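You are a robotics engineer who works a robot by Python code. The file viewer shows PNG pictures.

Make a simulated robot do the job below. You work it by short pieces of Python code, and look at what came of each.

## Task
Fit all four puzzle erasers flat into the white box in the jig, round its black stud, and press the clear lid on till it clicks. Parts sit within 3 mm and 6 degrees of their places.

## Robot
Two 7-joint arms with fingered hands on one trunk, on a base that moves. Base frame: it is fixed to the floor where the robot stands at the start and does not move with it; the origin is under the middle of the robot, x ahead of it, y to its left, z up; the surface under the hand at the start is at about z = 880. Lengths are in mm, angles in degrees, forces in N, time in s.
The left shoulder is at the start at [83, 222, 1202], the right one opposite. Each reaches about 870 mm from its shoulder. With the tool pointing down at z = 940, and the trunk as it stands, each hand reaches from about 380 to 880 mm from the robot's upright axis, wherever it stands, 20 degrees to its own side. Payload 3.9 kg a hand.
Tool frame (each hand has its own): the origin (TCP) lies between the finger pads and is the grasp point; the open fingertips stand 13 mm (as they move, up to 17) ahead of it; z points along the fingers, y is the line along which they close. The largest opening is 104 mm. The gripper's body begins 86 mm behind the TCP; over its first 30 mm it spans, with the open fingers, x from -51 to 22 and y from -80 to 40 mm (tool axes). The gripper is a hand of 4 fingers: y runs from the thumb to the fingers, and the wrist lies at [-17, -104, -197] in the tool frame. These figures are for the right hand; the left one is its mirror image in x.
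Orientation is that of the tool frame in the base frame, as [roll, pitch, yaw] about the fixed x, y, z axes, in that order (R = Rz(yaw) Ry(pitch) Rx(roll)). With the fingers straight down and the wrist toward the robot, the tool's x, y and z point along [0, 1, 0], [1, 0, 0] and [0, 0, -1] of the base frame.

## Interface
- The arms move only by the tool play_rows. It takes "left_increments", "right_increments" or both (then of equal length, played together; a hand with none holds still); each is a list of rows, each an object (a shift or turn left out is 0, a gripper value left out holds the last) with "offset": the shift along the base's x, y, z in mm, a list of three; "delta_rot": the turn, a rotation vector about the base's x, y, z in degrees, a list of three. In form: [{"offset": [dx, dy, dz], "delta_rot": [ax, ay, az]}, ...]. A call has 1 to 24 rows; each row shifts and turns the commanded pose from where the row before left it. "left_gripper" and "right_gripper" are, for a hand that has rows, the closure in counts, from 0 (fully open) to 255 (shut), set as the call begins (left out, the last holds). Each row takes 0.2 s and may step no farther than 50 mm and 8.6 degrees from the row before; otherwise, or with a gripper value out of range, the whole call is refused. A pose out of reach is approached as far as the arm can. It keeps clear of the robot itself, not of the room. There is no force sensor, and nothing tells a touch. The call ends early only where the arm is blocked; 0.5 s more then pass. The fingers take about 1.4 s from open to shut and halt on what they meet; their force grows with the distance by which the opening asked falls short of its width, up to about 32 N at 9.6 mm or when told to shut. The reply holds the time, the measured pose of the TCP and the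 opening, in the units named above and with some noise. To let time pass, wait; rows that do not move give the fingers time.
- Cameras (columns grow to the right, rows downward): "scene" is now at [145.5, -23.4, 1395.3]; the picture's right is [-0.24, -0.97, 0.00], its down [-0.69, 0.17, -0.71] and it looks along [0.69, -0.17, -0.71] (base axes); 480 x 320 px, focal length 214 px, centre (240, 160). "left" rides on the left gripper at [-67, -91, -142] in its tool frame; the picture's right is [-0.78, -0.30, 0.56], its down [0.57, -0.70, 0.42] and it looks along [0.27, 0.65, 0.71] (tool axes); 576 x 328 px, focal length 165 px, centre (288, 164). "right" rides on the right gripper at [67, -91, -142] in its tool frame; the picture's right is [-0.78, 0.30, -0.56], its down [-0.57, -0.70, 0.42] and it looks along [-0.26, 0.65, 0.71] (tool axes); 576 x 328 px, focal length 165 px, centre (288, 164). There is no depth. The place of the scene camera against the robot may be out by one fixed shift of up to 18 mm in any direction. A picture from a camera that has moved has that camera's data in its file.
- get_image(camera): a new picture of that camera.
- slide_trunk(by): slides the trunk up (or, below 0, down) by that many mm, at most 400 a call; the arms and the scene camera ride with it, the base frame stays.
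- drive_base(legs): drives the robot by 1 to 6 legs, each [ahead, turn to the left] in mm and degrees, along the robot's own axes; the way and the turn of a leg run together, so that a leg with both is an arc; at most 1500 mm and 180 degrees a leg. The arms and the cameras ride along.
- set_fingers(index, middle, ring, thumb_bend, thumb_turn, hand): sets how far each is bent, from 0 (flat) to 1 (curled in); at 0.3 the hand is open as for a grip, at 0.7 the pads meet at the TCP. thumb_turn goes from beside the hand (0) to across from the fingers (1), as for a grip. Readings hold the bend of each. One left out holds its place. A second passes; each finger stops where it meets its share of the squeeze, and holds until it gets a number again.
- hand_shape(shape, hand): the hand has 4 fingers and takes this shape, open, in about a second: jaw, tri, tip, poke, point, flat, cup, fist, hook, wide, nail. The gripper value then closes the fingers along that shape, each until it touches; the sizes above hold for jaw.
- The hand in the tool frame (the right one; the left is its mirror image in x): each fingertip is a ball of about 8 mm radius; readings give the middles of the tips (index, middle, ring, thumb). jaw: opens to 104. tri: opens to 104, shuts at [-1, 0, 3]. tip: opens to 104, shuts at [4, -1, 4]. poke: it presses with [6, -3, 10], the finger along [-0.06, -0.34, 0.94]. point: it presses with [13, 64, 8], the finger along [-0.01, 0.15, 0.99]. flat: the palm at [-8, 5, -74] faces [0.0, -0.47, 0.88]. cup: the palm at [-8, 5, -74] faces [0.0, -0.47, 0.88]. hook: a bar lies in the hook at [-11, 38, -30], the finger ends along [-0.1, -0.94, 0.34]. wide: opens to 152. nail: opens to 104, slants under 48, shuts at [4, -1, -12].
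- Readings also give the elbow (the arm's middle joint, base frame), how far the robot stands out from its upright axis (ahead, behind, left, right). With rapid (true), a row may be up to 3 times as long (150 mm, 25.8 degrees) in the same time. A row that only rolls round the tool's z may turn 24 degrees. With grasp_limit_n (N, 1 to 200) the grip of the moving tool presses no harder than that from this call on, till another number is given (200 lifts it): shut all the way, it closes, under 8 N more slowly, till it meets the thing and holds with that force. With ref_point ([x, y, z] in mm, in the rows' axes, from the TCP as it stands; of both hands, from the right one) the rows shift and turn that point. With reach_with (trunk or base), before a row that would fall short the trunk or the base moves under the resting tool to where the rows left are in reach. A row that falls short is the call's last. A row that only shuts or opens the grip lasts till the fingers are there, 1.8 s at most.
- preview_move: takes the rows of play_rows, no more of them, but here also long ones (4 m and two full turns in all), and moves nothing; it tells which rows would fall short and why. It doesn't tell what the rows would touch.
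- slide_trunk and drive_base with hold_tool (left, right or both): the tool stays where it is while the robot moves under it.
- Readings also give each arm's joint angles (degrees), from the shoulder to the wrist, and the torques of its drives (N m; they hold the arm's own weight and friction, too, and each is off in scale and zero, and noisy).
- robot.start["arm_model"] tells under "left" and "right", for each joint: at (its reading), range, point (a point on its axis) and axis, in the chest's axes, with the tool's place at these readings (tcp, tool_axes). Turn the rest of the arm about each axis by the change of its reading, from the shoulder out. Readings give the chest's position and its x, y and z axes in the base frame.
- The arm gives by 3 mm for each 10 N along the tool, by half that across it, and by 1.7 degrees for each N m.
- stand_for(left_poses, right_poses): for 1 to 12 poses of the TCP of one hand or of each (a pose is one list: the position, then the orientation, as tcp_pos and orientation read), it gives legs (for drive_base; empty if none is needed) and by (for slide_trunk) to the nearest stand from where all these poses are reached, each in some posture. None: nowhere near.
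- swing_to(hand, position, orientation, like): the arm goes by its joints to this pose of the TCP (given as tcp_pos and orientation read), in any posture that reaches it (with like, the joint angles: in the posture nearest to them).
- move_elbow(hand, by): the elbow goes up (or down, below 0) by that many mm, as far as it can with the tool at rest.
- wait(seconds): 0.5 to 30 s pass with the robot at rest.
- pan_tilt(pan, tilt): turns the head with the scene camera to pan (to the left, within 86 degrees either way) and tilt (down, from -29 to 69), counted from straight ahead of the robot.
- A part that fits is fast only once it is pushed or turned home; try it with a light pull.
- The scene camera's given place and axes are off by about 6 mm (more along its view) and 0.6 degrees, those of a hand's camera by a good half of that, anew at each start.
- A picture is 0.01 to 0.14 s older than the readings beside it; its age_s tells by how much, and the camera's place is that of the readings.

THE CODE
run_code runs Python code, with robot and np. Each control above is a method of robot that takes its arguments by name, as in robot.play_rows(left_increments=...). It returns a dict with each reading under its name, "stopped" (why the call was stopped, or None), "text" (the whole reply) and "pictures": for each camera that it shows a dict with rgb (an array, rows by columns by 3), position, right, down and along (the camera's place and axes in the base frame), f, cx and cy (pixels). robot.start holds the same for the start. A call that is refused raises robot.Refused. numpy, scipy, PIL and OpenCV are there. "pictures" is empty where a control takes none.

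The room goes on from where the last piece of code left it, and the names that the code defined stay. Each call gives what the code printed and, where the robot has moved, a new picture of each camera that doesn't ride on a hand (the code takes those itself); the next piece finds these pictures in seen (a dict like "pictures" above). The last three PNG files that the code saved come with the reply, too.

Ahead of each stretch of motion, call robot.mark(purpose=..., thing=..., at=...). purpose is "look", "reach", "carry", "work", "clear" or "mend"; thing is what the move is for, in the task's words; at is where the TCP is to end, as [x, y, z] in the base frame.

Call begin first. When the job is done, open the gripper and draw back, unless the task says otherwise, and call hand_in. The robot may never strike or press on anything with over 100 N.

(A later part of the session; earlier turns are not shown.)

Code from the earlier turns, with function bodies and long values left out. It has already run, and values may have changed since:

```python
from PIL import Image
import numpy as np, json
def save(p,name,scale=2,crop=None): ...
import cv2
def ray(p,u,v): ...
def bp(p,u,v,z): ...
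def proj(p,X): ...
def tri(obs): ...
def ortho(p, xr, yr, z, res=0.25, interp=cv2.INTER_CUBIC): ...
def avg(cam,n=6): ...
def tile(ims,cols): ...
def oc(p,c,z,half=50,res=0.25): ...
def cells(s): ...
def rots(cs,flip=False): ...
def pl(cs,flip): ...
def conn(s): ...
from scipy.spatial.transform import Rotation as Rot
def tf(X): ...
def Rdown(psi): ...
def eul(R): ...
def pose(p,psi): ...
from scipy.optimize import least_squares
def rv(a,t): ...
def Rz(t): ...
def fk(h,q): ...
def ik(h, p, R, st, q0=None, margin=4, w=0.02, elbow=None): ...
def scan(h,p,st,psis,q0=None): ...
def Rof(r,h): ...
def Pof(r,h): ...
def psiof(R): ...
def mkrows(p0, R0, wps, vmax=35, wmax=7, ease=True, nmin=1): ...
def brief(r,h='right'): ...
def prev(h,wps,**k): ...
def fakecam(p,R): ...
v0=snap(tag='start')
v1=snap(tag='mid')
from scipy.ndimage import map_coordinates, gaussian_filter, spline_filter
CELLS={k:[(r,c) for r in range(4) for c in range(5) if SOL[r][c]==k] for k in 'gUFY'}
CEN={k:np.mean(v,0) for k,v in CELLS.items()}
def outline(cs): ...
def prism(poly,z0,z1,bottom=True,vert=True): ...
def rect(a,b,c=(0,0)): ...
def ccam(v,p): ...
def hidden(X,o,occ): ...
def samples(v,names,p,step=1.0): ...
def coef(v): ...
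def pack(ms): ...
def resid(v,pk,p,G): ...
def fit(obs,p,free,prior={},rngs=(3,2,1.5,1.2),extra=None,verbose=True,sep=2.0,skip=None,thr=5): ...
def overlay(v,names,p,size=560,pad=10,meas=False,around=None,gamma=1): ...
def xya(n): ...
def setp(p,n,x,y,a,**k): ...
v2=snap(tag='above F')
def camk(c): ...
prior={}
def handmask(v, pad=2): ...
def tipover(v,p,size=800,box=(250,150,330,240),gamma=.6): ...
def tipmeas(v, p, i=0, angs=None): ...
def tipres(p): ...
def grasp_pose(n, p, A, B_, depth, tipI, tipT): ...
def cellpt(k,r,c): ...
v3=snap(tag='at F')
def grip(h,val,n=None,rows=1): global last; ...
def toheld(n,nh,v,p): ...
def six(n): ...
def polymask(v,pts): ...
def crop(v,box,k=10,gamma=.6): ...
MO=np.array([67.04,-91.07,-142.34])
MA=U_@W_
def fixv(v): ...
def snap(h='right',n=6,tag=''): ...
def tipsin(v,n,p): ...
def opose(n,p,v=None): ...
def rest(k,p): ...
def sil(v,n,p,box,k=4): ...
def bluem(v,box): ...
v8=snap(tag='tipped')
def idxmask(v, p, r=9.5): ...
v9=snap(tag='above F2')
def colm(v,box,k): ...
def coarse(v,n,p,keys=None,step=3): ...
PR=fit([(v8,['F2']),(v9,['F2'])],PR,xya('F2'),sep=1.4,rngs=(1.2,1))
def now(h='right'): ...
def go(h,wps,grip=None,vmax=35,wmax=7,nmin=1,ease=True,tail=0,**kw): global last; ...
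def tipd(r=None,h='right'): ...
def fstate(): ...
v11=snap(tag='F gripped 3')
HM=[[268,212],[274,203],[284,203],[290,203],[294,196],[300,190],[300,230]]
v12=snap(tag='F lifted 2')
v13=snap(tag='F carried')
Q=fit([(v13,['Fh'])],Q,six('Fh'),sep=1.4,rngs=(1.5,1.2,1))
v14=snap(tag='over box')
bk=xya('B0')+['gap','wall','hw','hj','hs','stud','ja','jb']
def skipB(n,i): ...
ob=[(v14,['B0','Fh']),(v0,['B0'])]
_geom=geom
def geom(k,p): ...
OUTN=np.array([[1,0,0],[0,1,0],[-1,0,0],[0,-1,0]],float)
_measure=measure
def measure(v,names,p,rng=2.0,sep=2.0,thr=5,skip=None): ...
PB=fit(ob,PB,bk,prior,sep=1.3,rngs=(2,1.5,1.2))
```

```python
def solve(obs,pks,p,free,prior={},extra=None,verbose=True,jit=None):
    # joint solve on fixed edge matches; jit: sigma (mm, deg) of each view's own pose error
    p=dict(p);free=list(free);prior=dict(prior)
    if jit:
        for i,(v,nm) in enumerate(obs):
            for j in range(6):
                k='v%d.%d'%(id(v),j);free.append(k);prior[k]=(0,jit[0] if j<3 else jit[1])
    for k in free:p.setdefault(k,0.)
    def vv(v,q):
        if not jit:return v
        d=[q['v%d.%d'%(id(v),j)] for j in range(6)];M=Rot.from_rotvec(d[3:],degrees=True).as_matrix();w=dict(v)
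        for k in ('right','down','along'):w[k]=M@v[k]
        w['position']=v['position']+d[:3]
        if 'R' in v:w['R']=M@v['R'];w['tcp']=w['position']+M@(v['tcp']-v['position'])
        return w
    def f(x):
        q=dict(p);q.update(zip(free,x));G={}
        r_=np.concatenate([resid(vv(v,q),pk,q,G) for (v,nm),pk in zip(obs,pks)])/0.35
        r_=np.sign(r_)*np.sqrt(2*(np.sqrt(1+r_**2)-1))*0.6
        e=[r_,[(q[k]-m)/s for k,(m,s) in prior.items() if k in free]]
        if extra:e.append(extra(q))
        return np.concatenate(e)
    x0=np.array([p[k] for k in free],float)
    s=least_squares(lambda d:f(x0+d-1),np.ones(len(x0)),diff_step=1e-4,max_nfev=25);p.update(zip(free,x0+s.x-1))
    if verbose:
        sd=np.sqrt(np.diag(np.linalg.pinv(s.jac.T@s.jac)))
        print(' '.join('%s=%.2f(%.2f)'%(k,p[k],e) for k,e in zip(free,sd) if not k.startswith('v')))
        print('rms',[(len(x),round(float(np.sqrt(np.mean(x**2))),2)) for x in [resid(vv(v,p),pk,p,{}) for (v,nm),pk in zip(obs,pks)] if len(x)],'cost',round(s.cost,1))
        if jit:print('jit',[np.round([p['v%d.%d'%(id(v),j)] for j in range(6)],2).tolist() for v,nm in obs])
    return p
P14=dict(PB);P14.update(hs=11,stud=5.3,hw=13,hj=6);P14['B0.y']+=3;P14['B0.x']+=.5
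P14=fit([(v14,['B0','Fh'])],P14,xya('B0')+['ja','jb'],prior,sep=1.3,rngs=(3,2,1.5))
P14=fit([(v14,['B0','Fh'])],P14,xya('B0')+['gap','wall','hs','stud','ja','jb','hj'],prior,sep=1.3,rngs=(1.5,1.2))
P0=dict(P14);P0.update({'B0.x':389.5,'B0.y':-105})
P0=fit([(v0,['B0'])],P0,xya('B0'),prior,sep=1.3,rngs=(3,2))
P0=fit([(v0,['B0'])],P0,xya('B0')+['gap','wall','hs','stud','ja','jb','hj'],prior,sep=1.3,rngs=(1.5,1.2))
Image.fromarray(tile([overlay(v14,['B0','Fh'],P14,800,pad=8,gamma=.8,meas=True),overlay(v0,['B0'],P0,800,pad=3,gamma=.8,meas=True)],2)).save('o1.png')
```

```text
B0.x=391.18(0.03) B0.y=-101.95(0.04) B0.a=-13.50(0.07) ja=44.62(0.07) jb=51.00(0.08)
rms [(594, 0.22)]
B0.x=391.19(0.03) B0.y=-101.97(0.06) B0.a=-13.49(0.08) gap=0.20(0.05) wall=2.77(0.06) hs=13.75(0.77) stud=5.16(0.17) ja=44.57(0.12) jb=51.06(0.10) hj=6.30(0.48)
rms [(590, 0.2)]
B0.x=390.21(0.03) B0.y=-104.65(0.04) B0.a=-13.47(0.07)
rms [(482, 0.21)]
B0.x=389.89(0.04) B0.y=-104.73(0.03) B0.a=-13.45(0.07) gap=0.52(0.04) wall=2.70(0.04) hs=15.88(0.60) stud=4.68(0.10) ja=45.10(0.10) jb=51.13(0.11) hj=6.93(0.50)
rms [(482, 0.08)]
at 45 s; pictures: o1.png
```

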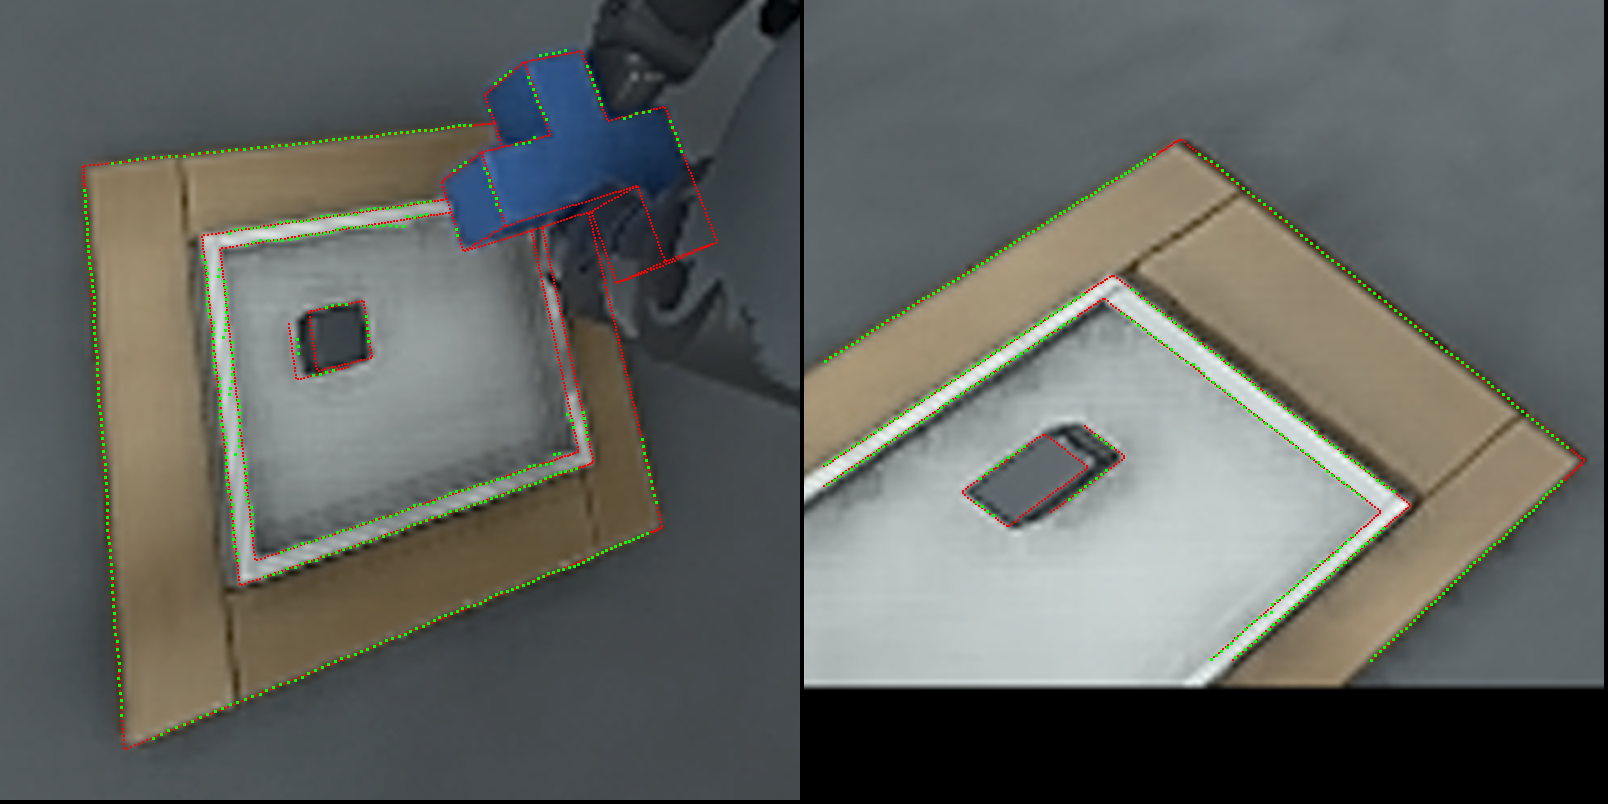

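```python
def match(v,names,p,rngs=(2.5,1.5,1.2),sep=1.4,co=False,**k):
    q=dict(p)
    for n in names:
        if co and n[0] in CELLS:q=coarse(v,n,q)
    q=fit([(v,names)],q,sum([xya(n) for n in names],[]),rngs=rngs,sep=sep,verbose=False,**k)
    return pack(measure(v,names,q,1.2,sep,**k))
MS={}
for v,nm in [(v0,['F0','U0']),(v1,['F0','U0']),(v2,['F0']),(v3,['F0']),(v8,['F2']),(v9,['F2']),(v14,['U0'])]:
    MS[id(v)]=(v,match(v,nm,PR,rngs=(1.5,1.2) if v is not v14 else (2.5,1.5,1.2)))
MS[id(v14)][1]['B0']=pack(measure(v14,['B0','Fh'],P14,1.2,1.4))['B0']
MS[id(v0)][1]['B0']=pack(measure(v0,['B0'],P0,1.2,1.4))['B0']
READ={id(v0):([556.1,-248.3,1114.9],[-179.9,0,89.9]),id(v1):([659.8,-199.2,1050.5],[-179.7,0.1,103.9]),id(v2):([804.7,-135.4,929.8],[179.9,0,102.3]),id(v3):([807,-138.5,893],[179.7,.1,103]),
 id(v8):([746.9,-159.7,917.7],[-179.8,-.1,121.9]),id(v9):([784.6,-133.9,909.7],[179.8,.2,126.9]),id(v14):([402.1,-123.4,953.2],[180,.1,38])}
def alt(v):
    w=dict(v);t,e_=READ[id(v)];R=Rot.from_euler('xyz',e_,degrees=True).as_matrix();A=R@MA
    w.update(tcp=np.array(t),R=R,position=np.array(t)+R@MO,right=A[:,0],down=A[:,1],along=A[:,2]);return w
fr=xya('F0')+xya('U0')+xya('F2')+bk+['zt','pitch','inset','H','tipr']+camk('right')
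PJ=dict(PR);PJ.update({k:P14[k] for k in bk})
pks=[m[1] for m in MS.values()]
for name,vs in [('camera',[m[0] for m in MS.values()]),('reading',[alt(m[0]) for m in MS.values()])]:
    print(name);o_=[(v,None) for v in vs]
    X=solve(o_,pks,PJ,fr,prior,extra=tipres)
    X=solve(o_,pks,X,fr,prior,extra=tipres,jit=(.5,.1))
    if name=='camera':PC=X
```

```text
camera
F0.x=805.11(0.50) F0.y=-133.62(0.21) F0.a=55.61(0.38) U0.x=640.24(0.38) U0.y=-215.80(0.35) U0.a=49.88(0.60) F2.x=779.53(0.53) F2.y=-133.84(0.19) F2.a=79.37(0.50) B0.x=391.49(0.16) B0.y=-105.25(0.41) B0.a=-13.40(0.11) gap=0.40(0.14) wall=2.75(0.05) hw=10.56(0.53) hj=3.64(0.58) hs=11.47(1.11) stud=5.21(0.16) ja=45.24(0.12) jb=51.69(0.11) zt=876.76(0.77) pitch=12.61(0.06) inset=0.63(0.07) H=14.67(0.25) tipr=6.91(0.18) right.t0=3.06(0.25) right.t1=0.13(0.29) right.t2=5.21(0.44) right.r0=0.14(0.06) right.r1=-0.02(0.05) right.r2=0.20(0.07)
rms [(557, 0.11), (125, 0.17), (69, 0.21), (110, 0.17), (59, 0.16), (77, 0.16), (563, 0.18)] cost 58.7
F0.x=804.11(0.97) F0.y=-133.29(0.47) F0.a=55.66(0.41) U0.x=639.26(0.78) U0.y=-215.47(0.66) U0.a=49.73(0.62) F2.x=778.31(1.08) F2.y=-133.99(0.49) F2.a=79.42(0.53) B0.x=390.91(0.62) B0.y=-104.70(0.85) B0.a=-13.43(0.15) gap=0.47(0.16) wall=2.75(0.05) hw=10.64(0.78) hj=3.75(0.81) hs=11.51(1.46) stud=5.20(0.19) ja=45.19(0.17) jb=51.60(0.17) zt=878.14(1.26) pitch=12.57(0.07) inset=0.58(0.07) H=14.62(0.25) tipr=6.99(0.19) right.t0=3.04(0.46) right.t1=0.02(0.50) right.t2=3.91(0.93) right.r0=0.12(0.13) right.r1=-0.03(0.12) right.r2=0.20(0.13)
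rms [(557, 0.09), (125, 0.16), (69, 0.15), (110, 0.16), (59, 0.15), (77, 0.15), (563, 0.18)] cost 52.1
jit [[0.19, 0.12, -0.36, 0.02, 0.02, -0.04], [-0.02, -0.0, 0.06, 0.0, -0.01, -0.02], [0.05, 0.2, 0.12, 0.03, -0.01, 0.01], [0.14, -0.07, 0.04, 0.01, -0.01, 0.0], [-0.04, -0.05, -0.05, -0.0, 0.01, -0.0], [0.04, 0.05, -0.04, 0.01, 0.0, 0.0], [-0.37, -0.25, 0.26, -0.06, 0.01, -0.02]]
reading
F0.x=800.72(0.50) F0.y=-131.56(0.21) F0.a=55.24(0.39) U0.x=636.22(0.37) U0.y=-213.18(0.35) U0.a=49.42(0.61) F2.x=775.72(0.52) F2.y=-133.31(0.18) F2.a=79.12(0.51) B0.x=388.50(0.16) B0.y=-102.25(0.41) B0.a=-13.53(0.11) gap=0.77(0.14) wall=2.76(0.05) hw=9.32(0.53) hj=2.47(0.58) hs=9.24(1.12) stud=5.46(0.17) ja=45.46(0.12) jb=51.84(0.11) zt=881.60(0.77) pitch=12.51(0.06) inset=0.64(0.07) H=14.78(0.25) tipr=7.10(0.18) right.t0=4.35(0.26) right.t1=-0.62(0.29) right.t2=2.21(0.45) right.r0=-0.05(0.06) right.r1=-0.41(0.05) right.r2=0.46(0.07)
rms [(557, 0.11), (125, 0.18), (69, 0.25), (110, 0.17), (59, 0.29), (77, 0.19), (563, 0.18)] cost 65.8
F0.x=801.36(0.96) F0.y=-131.86(0.46) F0.a=55.53(0.41) U0.x=636.71(0.78) U0.y=-213.97(0.65) U0.a=49.60(0.62) F2.x=776.43(1.07) F2.y=-133.26(0.49) F2.a=79.33(0.53) B0.x=388.34(0.62) B0.y=-102.84(0.85) B0.a=-13.49(0.15) gap=0.65(0.16) wall=2.76(0.06) hw=10.24(0.78) hj=3.36(0.81) hs=10.82(1.47) stud=5.28(0.19) ja=45.41(0.17) jb=51.81(0.17) zt=880.53(1.26) pitch=12.55(0.07) inset=0.60(0.07) H=14.71(0.25) tipr=7.10(0.20) right.t0=3.88(0.47) right.t1=-0.74(0.51) right.t2=2.36(0.93) right.r0=-0.08(0.13) right.r1=-0.28(0.12) right.r2=0.28(0.13)
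rms [(557, 0.09), (125, 0.16), (69, 0.13), (110, 0.15), (59, 0.14), (77, 0.15), (563, 0.18)] cost 51.9
jit [[-0.14, 0.18, 0.41, 0.05, 0.0, 0.0], [0.1, 0.02, -0.14, 0.0, -0.0, -0.03], [0.09, 0.29, 0.07, 0.04, -0.02, 0.02], [-0.16, -0.13, -0.02, -0.0, 0.02, -0.01], [0.12, -0.13, 0.09, -0.01, -0.02, -0.01], [-0.12, 0.13, -0.08, 0.02, 0.02, 0.01], [0.11, -0.36, -0.35, -0.02, 0.01, -0.01]]
at 45 s; pictures: none, as the robot has not moved
```

```python
PR=dict(PC);PR['F3.x'],PR['F3.y'],PR['F3.a']=PR['F2.x'],PR['F2.y'],PR['F2.a']+2
PR=fit([(v11,['F3'])],PR,xya('F3'),sep=1.4,rngs=(2,1.5,1));toheld('F3','Fh',v11,PR);print([round(float(PR[k]),2) for k in six('Fh')])
for v in (v12,v13,v14): Q=fit([(v,['Fh'])],PR,xya('Fh'),sep=1.4,rngs=(1.5,1))
fit([(v,['Fh']) for v in (v12,v13,v14)],PR,six('Fh'),sep=1.4,rngs=(1.5,1))
PR=fit([(v,['Fh']) for v in (v12,v13,v14)],PR,xya('Fh'),sep=1.4,rngs=(1.5,1))
def slot(k,p): return np.array([*((np.array([1.5,2])-CEN[k])*p['pitch']),0])
def place_pose(k,p,z,off=(0,0),da=0,B='B0',level=True):
    # tool pose that puts the held piece over its slot, underside z above the table
    Rb,tb=opose(B,p);Rw=Rb@Rz(da);tw=tb+Rb@(slot(k,p)+[*off,0])+[0,0,z];n=k+'h'
    Rl=Rot.from_rotvec([p[n+'.rx'],p[n+'.ry'],0],degrees=True).as_matrix()@Rz(p[n+'.a']) if level else Rz(p[n+'.a'])
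    M=Rw@Rl.T;return tw-M@np.array([p[n+'.x'],p[n+'.y'],p[n+'.z']]),M@Rdown(0)
def rel(n,v,p,B='B0'):
    Rb,tb=opose(B,p,v);R,t=opose(n,p,v);d=Rb.T@(t-tb)-slot(n[0],p);w=Rot.from_matrix(Rb.T@R).as_rotvec(degrees=True)
    print(n,'off slot (far,left,up)',d.round(2),'rot',w.round(2));return d,w
pp,Rp=place_pose('F',PR,15);print(pp,eul(Rp))
robot.mark(purpose='carry',thing='blue puzzle eraser',at=[float(x) for x in pp-[0,0,8]])
go('right',[(pp+[0,0,12],Rp),(pp,Rp)],vmax=14);fstate()
v15=snap(tag='F over slot');polymask(v15,HM)
Q=fit([(v15,['B0','Fh'])],PR,xya('B0')+xya('Fh'),sep=1.4,rngs=(2,1.5,1.2));rel('Fh',v15,Q)
Image.fromarray(overlay(v15,['B0','Fh'],Q,1000,pad=3,gamma=.8,meas=True)).save('o1.png')
```

```text
F3.x=779.82(0.08) F3.y=-132.62(0.08) F3.a=82.76(0.36)
rms [(83, 0.2)]
[-2.16, 4.96, -14.73, 45.72, -0.01, 0.4]
Fh.x=-2.24(0.09) Fh.y=5.08(0.07) Fh.a=44.91(0.34)
rms [(87, 0.16)]
Fh.x=-2.34(0.09) Fh.y=4.85(0.08) Fh.a=45.27(0.37)
rms [(81, 0.17)]
Fh.x=-2.32(0.10) Fh.y=4.96(0.07) Fh.a=45.02(0.35)
rms [(82, 0.2)]
Fh.x=-3.15(0.28) Fh.y=5.17(0.15) Fh.z=-13.39(0.40) Fh.a=44.79(0.22) Fh.rx=-0.90(0.35) Fh.ry=0.96(0.38)
rms [(88, 0.17), (88, 0.18), (93, 0.15)]
Fh.x=-2.30(0.05) Fh.y=4.97(0.04) Fh.a=45.01(0.21)
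rms [(83, 0.18), (83, 0.19), (82, 0.2)]
[ 378.20280027 -122.38527497  907.88534104] [np.float64(179.60260098031537), np.float64(-0.009173252299165746), np.float64(31.559076054232317)]
t 46.1 stopped None tcp [378.6, -122.2, 909.4] ori [179.7, -0.1, 31.7] psi -58.30 open 12.5 tips [8.3, 9.9, 4.0] [0.9, -15.1, 1.9] bend [0.69, 1.0, 1.0, 0.64, 1.0]
   q [23.7, 35.6, -82.2, 108.0, 4.9, -105.2, 141.0] tq [6.68, 0.78, 4.48, 5.93, -1.45, -0.43, 0.04] elbow [195.6, -358.7, 1189.2] chest [0.2, 0.2, 1417.6] base [-0.5, 2.6, 0.2]
46.1 open 12.5 d 26.2 [8.3 9.9 4. ] [  0.9 -15.1   1.9] mid [-10.8  -1.8 -56.8] [0.69, 1.0, 1.0, 0.64, 1.0] [378.6, -122.2, 909.4]
view 15 F over slot [ 386.3   -7.9 1049.4] [ 378.6 -122.2  909.4]
   settled tcp [ 377.33 -120.88  907.26] [ 1.7981e+02 -8.0000e-02  3.1600e+01]
B0.x=389.84(0.03) B0.y=-103.51(0.03) B0.a=-13.54(0.07) Fh.x=-2.43(0.11) Fh.y=4.96(0.08) Fh.a=45.11(0.37)
rms [(579, 0.14)]
Fh off slot (far,left,up) [1.000e-02 4.700e-01 1.439e+01] rot [0.2  0.1  0.24]
at 46 s; pictures: scene, o1.png
```

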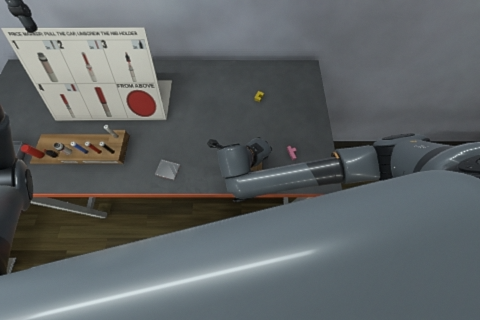

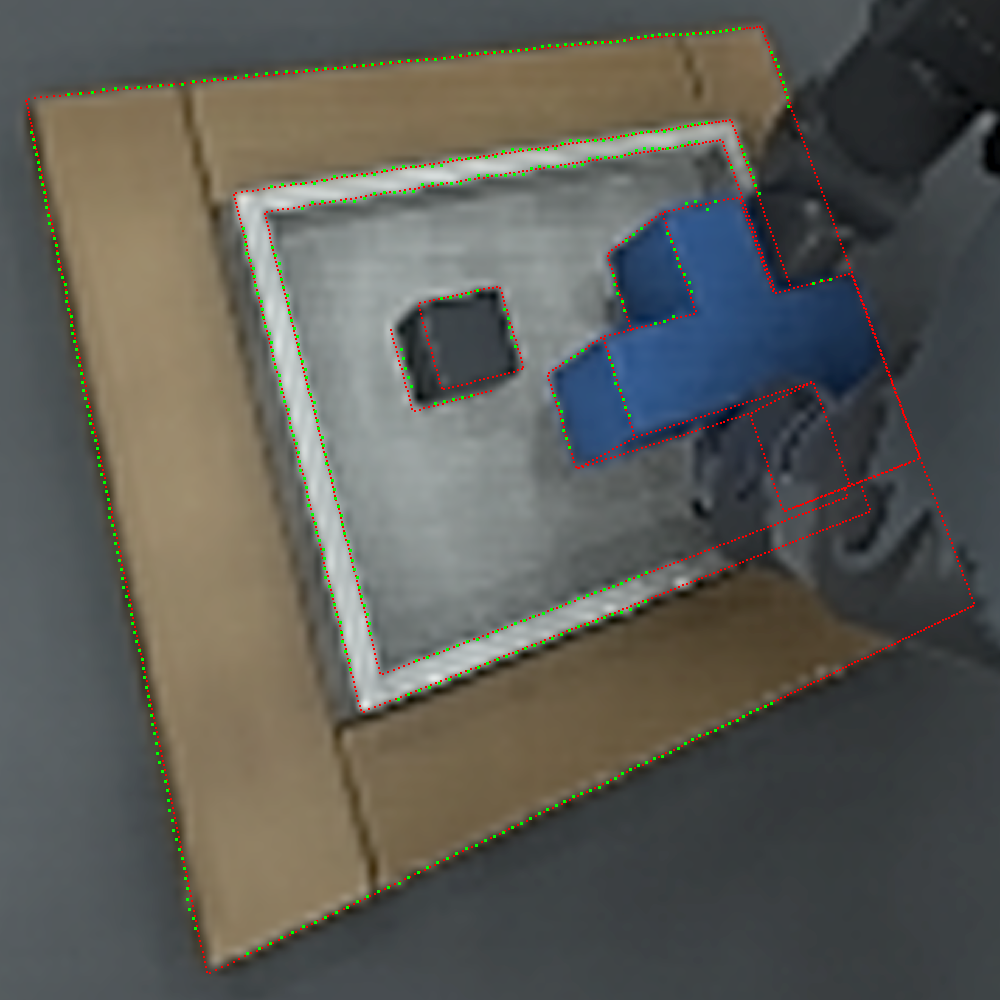

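```python
last=robot.wait(seconds=0.7);brief(last)
v16=snap(tag='F over slot, settled');polymask(v16,HM)
Q=fit([(v16,['B0','Fh'])],PR,xya('B0')+xya('Fh'),sep=1.4,rngs=(2,1.5,1.2));rel('Fh',v16,Q)
Q2=fit([(v16,['B0','Fh'])],Q,xya('B0')+['B0.z'],sep=1.4,rngs=(1.5,1.2));rel('Fh',v16,Q2)
Q2=fit([(v14,['B0','Fh'])],Q,xya('B0')+['B0.z'],sep=1.4,rngs=(2,1.5,1.2))
```

```text
t 46.8 stopped None tcp [378.6, -122.2, 909.7] ori [179.7, -0.1, 31.7] psi -58.30 open 12.5 tips [8.3, 9.9, 4.0] [0.9, -15.1, 1.9] bend [0.69, 1.0, 1.0, 0.64, 1.0]
   q [23.7, 35.6, -82.1, 108.1, 4.8, -105.2, 141.0] tq [7.11, 1.76, 4.68, 6.04, -1.38, -0.44, -0.03] elbow [195.6, -358.7, 1189.2] chest [0.1, 0.2, 1417.6] base [-0.5, 2.6, 0.2]
view 16 F over slot, settled [ 386.2   -7.9 1049.6] [ 378.6 -122.2  909.7]
   settled tcp [ 377.29 -120.82  907.41] [ 1.7983e+02 -1.0000e-01  3.1610e+01]
B0.x=389.83(0.03) B0.y=-103.42(0.03) B0.a=-13.52(0.07) Fh.x=-2.44(0.10) Fh.y=4.95(0.08) Fh.a=45.09(0.37)
rms [(580, 0.14)]
Fh off slot (far,left,up) [-0.02  0.45 14.54] rot [0.23 0.09 0.22]
B0.x=389.81(0.03) B0.y=-103.34(0.06) B0.a=-13.54(0.07) B0.z=0.23(0.13)
rms [(581, 0.14)]
Fh off slot (far,left,up) [ 0.02  0.38 14.31] rot [0.23 0.09 0.24]
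B0.x=391.35(0.03) B0.y=-104.22(0.06) B0.a=-13.43(0.07) B0.z=-0.25(0.19)
rms [(582, 0.19)]
at 47 s; pictures: scene
```

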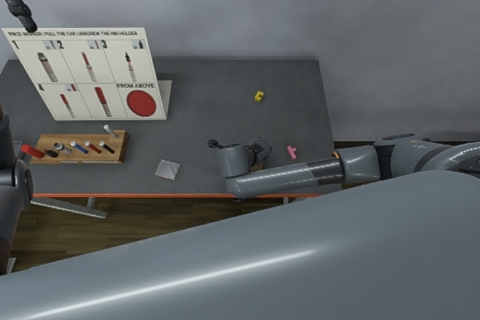

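```python
def nudge(d,rot=None,n=None,h='right',grip=None,tail=0,**kw):
    # d in the box frame (far,left,up)
    global last
    w=Rz(PR['B0.a'])@np.array(d,float);n=n or max(1,int(np.ceil(np.linalg.norm(w)/3)))
    rows=[dict(offset=[float(x) for x in w/n],delta_rot=[float(x) for x in (Rz(PR['B0.a'])@np.array(rot if rot is not None else [0,0,0.]))/n]) for i in range(n)]+[dict(offset=[0,0,0])]*tail
    a={h+'_increments':rows};a.update(kw)
    if grip is not None:a[h+'_gripper']=int(grip)
    last=robot.play_rows(**a);brief(last,h)
def look(names,p,tag,free=None,rngs=(2,1.5,1.2),mask=None,show=True):
    v=snap(tag=tag)
    if mask is None:polymask(v,HM)
    else:mask(v)
    q=fit([(v,names)],p,free or sum([xya(n) for n in names],[]),sep=1.4,rngs=rngs)
    for n in names:
        if n[0] in CELLS:rel(n,v,q)
    if show:Image.fromarray(overlay(v,names,q,1000,pad=3,gamma=.7,meas=True)).save('o1.png')
    return v,q
nudge([0.3,0,-8.5]);fstate()
v17,Q=look(['B0','Fh'],Q,'F in')
```

```text
t 47.7 stopped None tcp [377.6, -121.6, 900.1] ori [179.7, -0.1, 31.7] psi -58.30 open 12.5 tips [8.3, 9.9, 4.0] [0.9, -15.1, 1.9] bend [0.69, 1.0, 1.0, 0.64, 1.0]
   q [23.5, 35.0, -82.4, 106.4, 4.6, -104.1, 141.2] tq [7.36, 0.31, 4.23, 6.1, -1.43, -0.45, 0.0] elbow [195.3, -357.6, 1188.5] chest [0.1, 0.3, 1417.6] base [-0.5, 2.6, 0.2]
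47.7 open 12.5 d 26.2 [8.3 9.9 4. ] [  0.9 -15.1   1.9] mid [-10.8  -1.8 -56.8] [0.69, 1.0, 1.0, 0.64, 1.0] [377.6, -121.6, 900.1]
view 17 F in [ 387.    -8.1 1041.8] [ 377.6 -121.6  900.1]
   settled tcp [ 378.01 -121.16  899.72] [ 1.7981e+02 -3.0000e-02  3.1630e+01]
B0.x=390.01(0.03) B0.y=-104.05(0.03) B0.a=-13.36(0.07) Fh.x=-2.27(0.12) Fh.y=4.96(0.08) Fh.a=45.16(0.41)
rms [(601, 0.17)]
Fh off slot (far,left,up) [0.51 0.75 6.85] rot [0.16 0.13 0.16]
at 48 s; pictures: scene, o1.png
```

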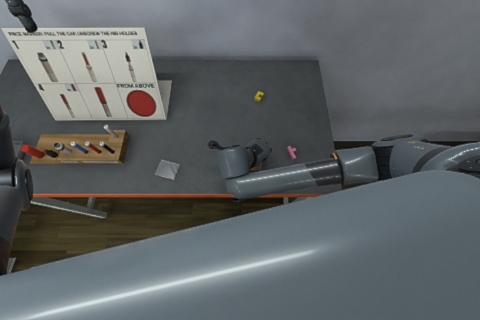

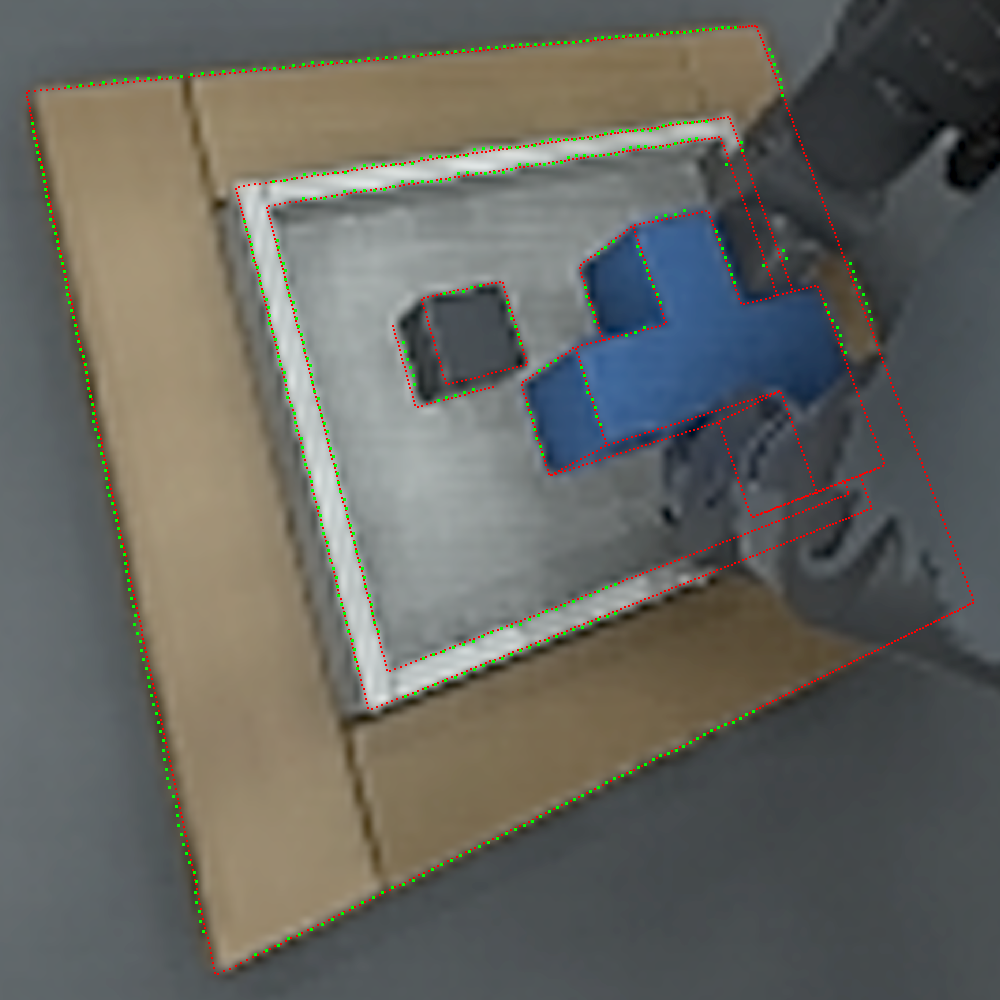

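```python
Q2=fit([(v17,['B0','Fh'])],Q,xya('B0')+['B0.z'],sep=1.4,rngs=(1.5,1.2));rel('Fh',v17,Q2)
nudge([-0.7,-0.7,-3],n=2);fstate()
v18,Q=look(['B0','Fh'],Q,'F low',free=xya('B0')+['B0.z']+xya('Fh'))
```

```text
B0.x=389.93(0.03) B0.y=-103.78(0.06) B0.a=-13.48(0.07) B0.z=0.71(0.13)
rms [(603, 0.15)]
Fh off slot (far,left,up) [0.68 0.5  6.14] rot [0.16 0.13 0.28]
t 48.4 stopped None tcp [376.9, -123.0, 898.5] ori [179.7, -0.1, 31.7] psi -58.30 open 12.5 tips [8.3, 9.9, 4.0] [-0.1, -14.1, 1.2] bend [0.69, 1.0, 1.0, 0.64, 1.0]
   q [23.3, 35.2, -82.5, 106.3, 4.3, -103.7, 141.3] tq [5.99, 1.34, 3.81, 5.6, -0.88, -0.38, -0.13] elbow [191.7, -357.5, 1190.6] chest [0.3, 0.3, 1417.6] base [-0.5, 2.6, 0.2]
48.4 open 12.5 d 25.6 [8.3 9.9 4. ] [ -0.1 -14.1   1.2] mid [-10.8  -1.8 -56.8] [0.69, 1.0, 1.0, 0.64, 1.0] [376.9, -123.0, 898.5]
view 18 F low [ 386.1   -9.8 1040.2] [ 376.9 -123.   898.5]
   settled tcp [ 377.25 -122.83  898.09] [ 1.798e+02 -7.000e-02  3.166e+01]
B0.x=389.26(0.04) B0.y=-104.15(0.06) B0.a=-13.51(0.07) B0.z=0.99(0.15) Fh.x=-1.94(0.12) Fh.y=5.07(0.08) Fh.a=45.09(0.42)
rms [(622, 0.23)]
Fh off slot (far,left,up) [ 1.21 -0.95  4.23] rot [0.19 0.09 0.26]
at 48 s; pictures: scene, o1.png
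```

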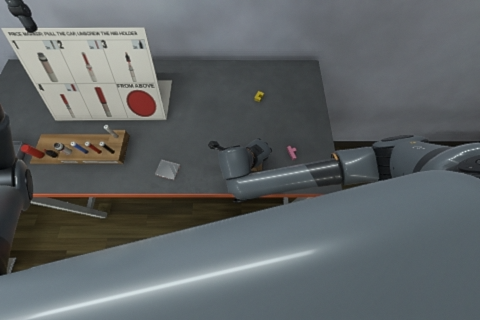

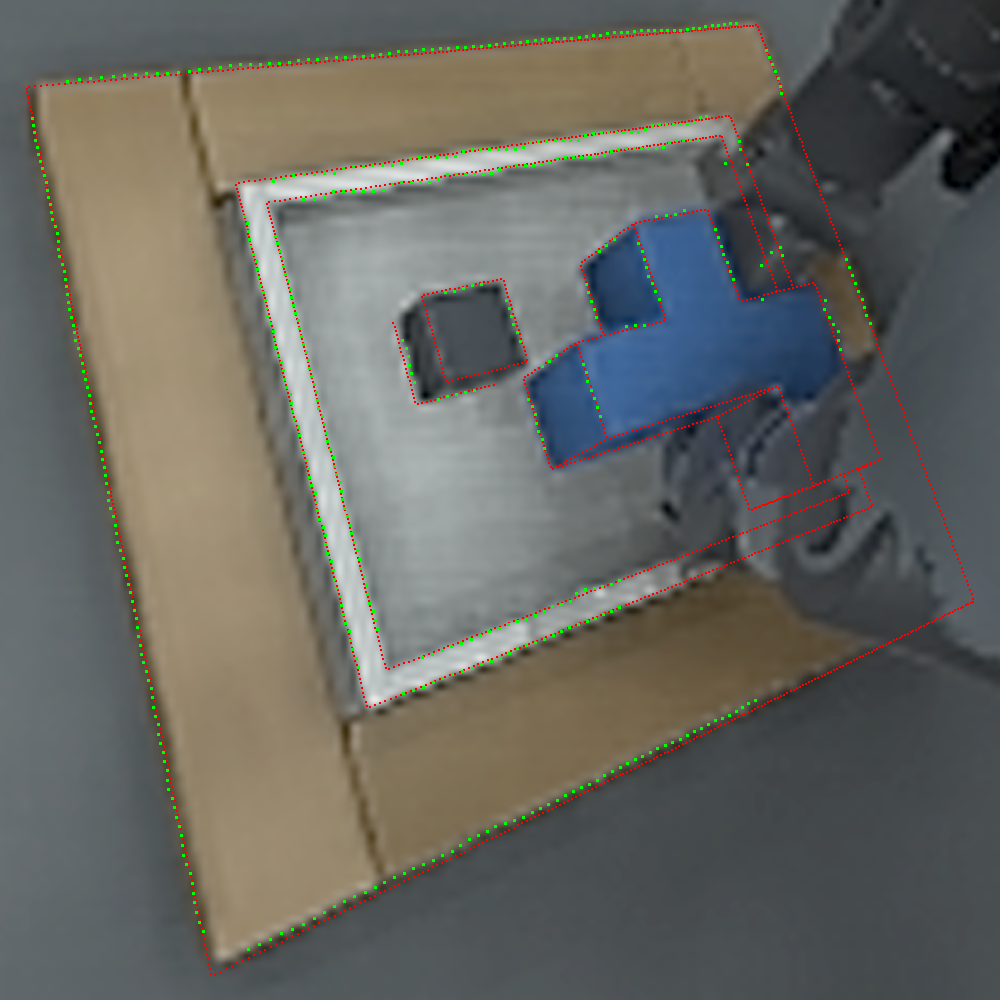

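```python
def nojig(n,i): return n[0]=='B' and i//4==2
def look(names,p,tag,free=None,rngs=(2,1.5,1.2),mask=None,show=True,v=None,size=1000):
    if v is None:
        v=snap(tag=tag)
        if mask is None:idxmask(v,p,8);cv2.fillPoly(v['mask'],[np.array(HM)],1)
        else:mask(v)
    q=fit([(v,names)],p,free or ['B0.z']+sum([xya(n) for n in names],[]),dict(prior,**{'B0.z':(0,.6)}),sep=1.4,rngs=rngs,skip=nojig)
    for n in names:
        if n[0] in CELLS:rel(n,v,q)
    if show:Image.fromarray(overlay(v,names,q,size,pad=-8,gamma=.7,meas=True)).save('o1.png')
    return v,q
for v in (v16,v17,v18):
    idxmask(v,PR,8);cv2.fillPoly(v['mask'],[np.array(HM)],1);look(['B0','Fh'],Q,'',v=v,show=False)
nudge([0,0.3,2],n=1);fstate()
v19,Q=look(['B0','Fh'],Q,'F eased')
```

```text
B0.z=0.14(0.19) B0.x=389.79(0.04) B0.y=-103.41(0.08) B0.a=-13.51(0.10) Fh.x=-2.32(0.14) Fh.y=5.02(0.09) Fh.a=45.43(0.49)
rms [(329, 0.16)]
Fh off slot (far,left,up) [ 0.15  0.41 14.4 ] rot [0.23 0.09 0.54]
B0.z=0.59(0.18) B0.x=389.91(0.04) B0.y=-103.87(0.08) B0.a=-13.40(0.10) Fh.x=-2.17(0.13) Fh.y=5.07(0.09) Fh.a=45.70(0.47)
rms [(337, 0.17)]
Fh off slot (far,left,up) [0.8  0.59 6.26] rot [0.16 0.13 0.74]
B0.z=0.59(0.18) B0.x=389.17(0.04) B0.y=-104.32(0.08) B0.a=-13.40(0.09) Fh.x=-1.80(0.13) Fh.y=5.18(0.09) Fh.a=45.52(0.48)
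rms [(341, 0.18)]
Fh off slot (far,left,up) [ 1.42 -0.76  4.63] rot [0.19 0.09 0.58]
t 48.8 stopped None tcp [376.8, -123.1, 899.0] ori [179.7, 0.0, 31.7] psi -58.30 open 12.5 tips [8.3, 9.9, 4.0] [-0.1, -14.1, 1.2] bend [0.69, 1.0, 1.0, 0.64, 1.0]
   q [23.3, 35.2, -82.4, 106.4, 4.4, -103.9, 141.2] tq [7.43, 0.82, 4.36, 6.23, -1.38, -0.61, -0.05] elbow [191.7, -357.5, 1190.6] chest [0.3, 0.2, 1417.5] base [-0.5, 2.6, 0.2]
48.8 open 12.5 d 25.6 [8.3 9.9 4. ] [ -0.1 -14.1   1.2] mid [-10.8  -1.8 -56.8] [0.69, 1.0, 1.0, 0.64, 1.0] [376.8, -123.1, 899.0]
view 19 F eased [ 386.3   -9.9 1040.7] [ 376.8 -123.1  899. ]
   settled tcp [ 377.13 -122.99  898.66] [1.7984e+02 4.0000e-02 3.1650e+01]
B0.z=0.63(0.18) B0.x=389.16(0.04) B0.y=-104.38(0.08) B0.a=-13.32(0.09) Fh.x=-1.84(0.13) Fh.y=5.11(0.09) Fh.a=45.80(0.49)
rms [(340, 0.18)]
Fh off slot (far,left,up) [ 1.2  -0.91  5.15] rot [0.14 0.21 0.77]
at 49 s; pictures: scene, o1.png
```

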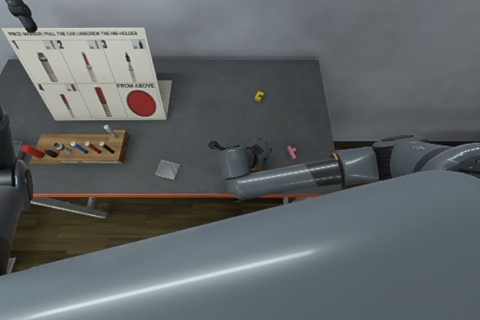

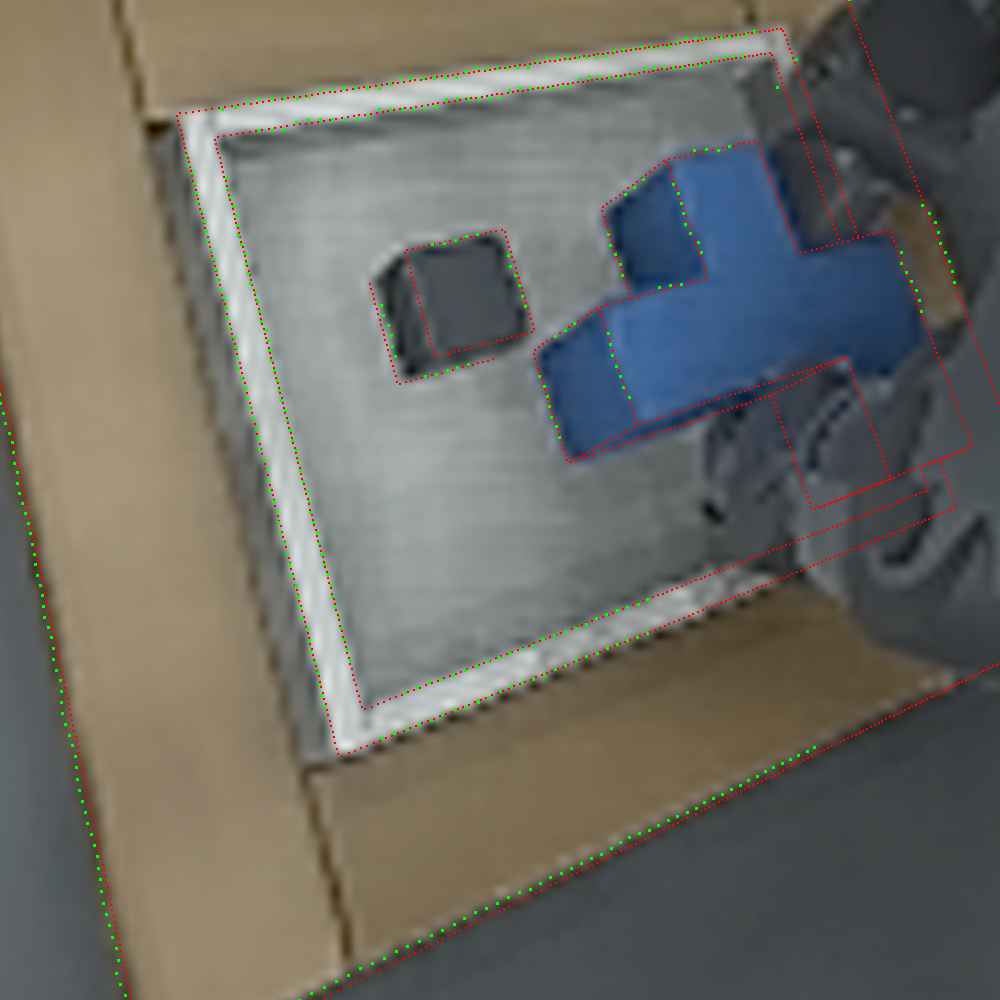

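```python
nudge([-1.2,0.7,1.8],n=1,tail=1);fstate()
v20,Q=look(['B0','Fh'],Q,'F eased 2')
```

```text
t 49.3 stopped None tcp [375.5, -121.9, 902.1] ori [179.7, -0.1, 31.7] psi -58.30 open 11.6 tips [8.3, 9.9, 4.0] [0.2, -15.2, 2.4] bend [0.69, 1.0, 1.0, 0.64, 1.0]
   q [23.3, 35.1, -82.4, 106.7, 4.4, -104.3, 141.2] tq [7.07, 1.03, 4.8, 5.52, -1.37, -0.5, -0.01] elbow [195.1, -357.2, 1188.3] chest [0.2, 0.3, 1417.6] base [-0.5, 2.6, 0.2]
49.3 open 11.6 d 26.4 [8.3 9.9 4. ] [  0.2 -15.2   2.4] mid [-10.8  -1.8 -56.8] [0.69, 1.0, 1.0, 0.64, 1.0] [375.5, -121.9, 902.1]
view 20 F eased 2 [ 386.7   -8.9 1044. ] [ 375.5 -121.9  902.1]
   settled tcp [ 377.91 -122.09  902.02] [ 1.7974e+02 -5.0000e-02  3.1680e+01]
B0.z=1.85(0.19) B0.x=390.61(0.04) B0.y=-104.82(0.08) B0.a=-13.40(0.10) Fh.x=-2.15(0.13) Fh.y=5.21(0.09) Fh.a=45.35(0.47)
rms [(338, 0.18)]
Fh off slot (far,left,up) [0.15 0.51 7.29] rot [0.13 0.07 0.42]
at 49 s; pictures: scene, o1.png
```

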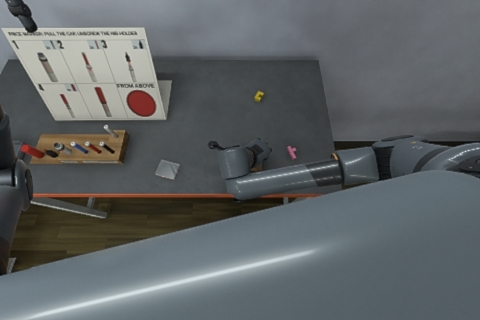

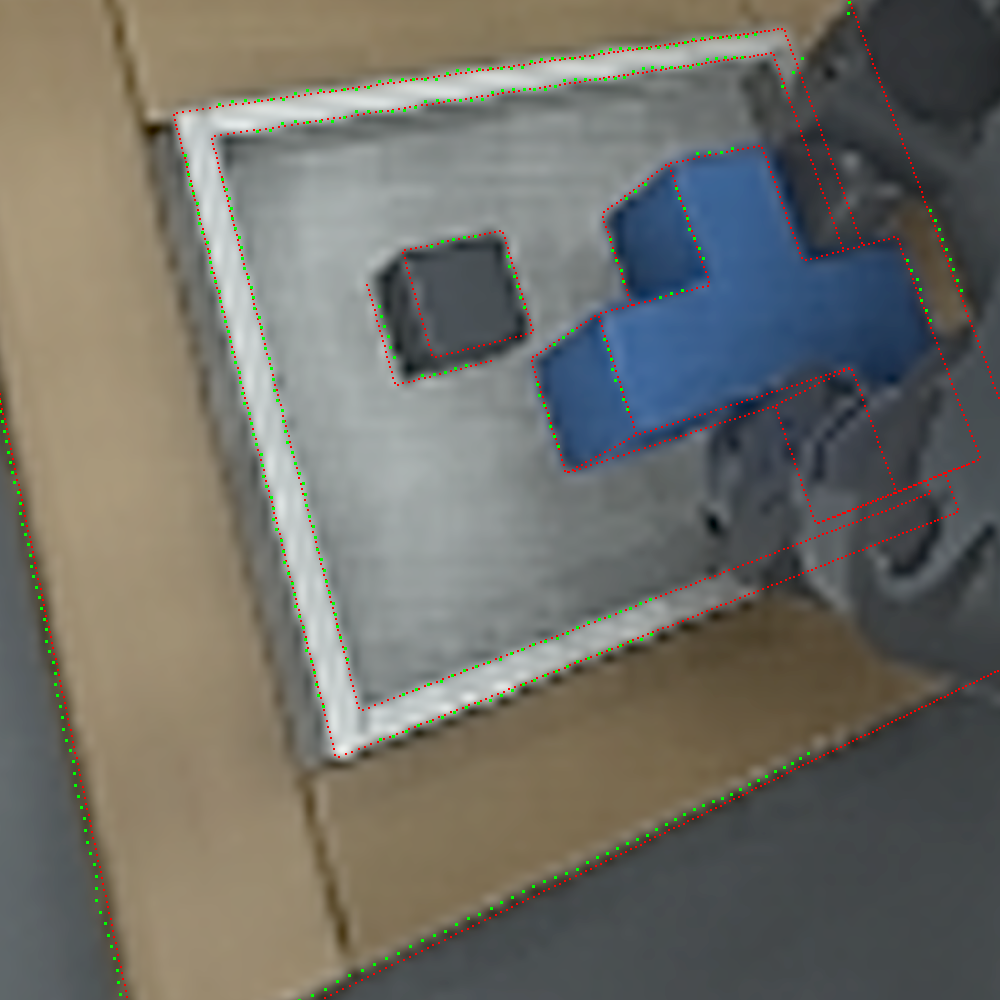

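```python
robot.mark(purpose='clear',thing='blue puzzle eraser',at=[378,-122,935])
grip('right',210,rows=3);fstate()
nudge([0,0,30],n=5)
def put(k,n,p,off=(0,0),da=0):
    Rb,tb=opose('B0',p);t=tb+Rb@(slot(k,p)+[*off,0]);setp(p,n,t[0],t[1],p['B0.a']+da,z=p['hf']+p.get('B0.z',0))
Q['B0.z']=0;Q['B0.x']=390;Q['B0.y']=-104;put('F','Fb',Q)
v21=snap(tag='F placed');idxmask(v21,Q,8)
Q=fit([(v21,['B0','Fb'])],Q,xya('B0'),sep=1.4,rngs=(3,2),skip=nojig);put('F','Fb',Q)
v21,Q=look(['B0','Fb'],Q,'',v=v21)
```

```text
t 51.0 stopped None tcp [375.5, -121.8, 902.1] ori [179.7, -0.1, 31.7] psi -58.30 open 18.1 tips [7.8, 13.1, 3.2] [0.2, -15.2, 2.4] bend [0.67, 0.96, 0.97, 0.63, 1.0]
   q [23.3, 35.1, -82.4, 106.7, 4.4, -104.2, 141.2] tq [6.45, 0.21, 4.24, 5.8, -1.19, -0.49, -0.06] elbow [195.1, -357.2, 1188.3] chest [0.1, 0.4, 1417.6] base [-0.5, 2.6, 0.2]
51.0 open 18.1 d 29.3 [ 7.8 13.1  3.2] [  0.2 -15.2   2.4] mid [-10.7  -4.1 -49.3] [0.67, 0.96, 0.97, 0.63, 1.0] [375.5, -121.8, 902.1]
t 52.4 stopped None tcp [375.8, -120.3, 932.4] ori [179.7, -0.1, 31.7] psi -58.30 open 17.0 tips [8.1, 16.1, 4.4] [-0.6, -18.5, 3.4] bend [0.63, 0.93, 0.95, 0.63, 1.0]
   q [24.0, 36.8, -81.1, 112.5, 5.5, -108.4, 140.4] tq [6.82, 1.07, 4.59, 5.91, -1.44, -0.48, -0.01] elbow [199.2, -367.9, 1195.0] chest [0.0, 0.2, 1417.5] base [-0.5, 2.6, 0.2]
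view 21 F placed [ 384.9   -8.7 1072.9] [ 375.8 -120.3  932.4]
   settled tcp [ 375.83 -121.69  930.77] [ 1.7984e+02 -4.0000e-02  3.1610e+01]
B0.x=389.71(0.04) B0.y=-105.08(0.04) B0.a=-13.41(0.10)
rms [(350, 0.38)]
B0.z=0.45(0.18) B0.x=389.69(0.04) B0.y=-104.93(0.08) B0.a=-13.45(0.10) Fb.x=379.76(0.13) Fb.y=-118.44(0.09) Fb.a=-15.15(0.45)
rms [(370, 0.18)]
Fb off slot (far,left,up) [-0.23 -0.37  1.55] rot [ 0.   0.  -1.7]
at 52 s; pictures: scene, o1.png
```

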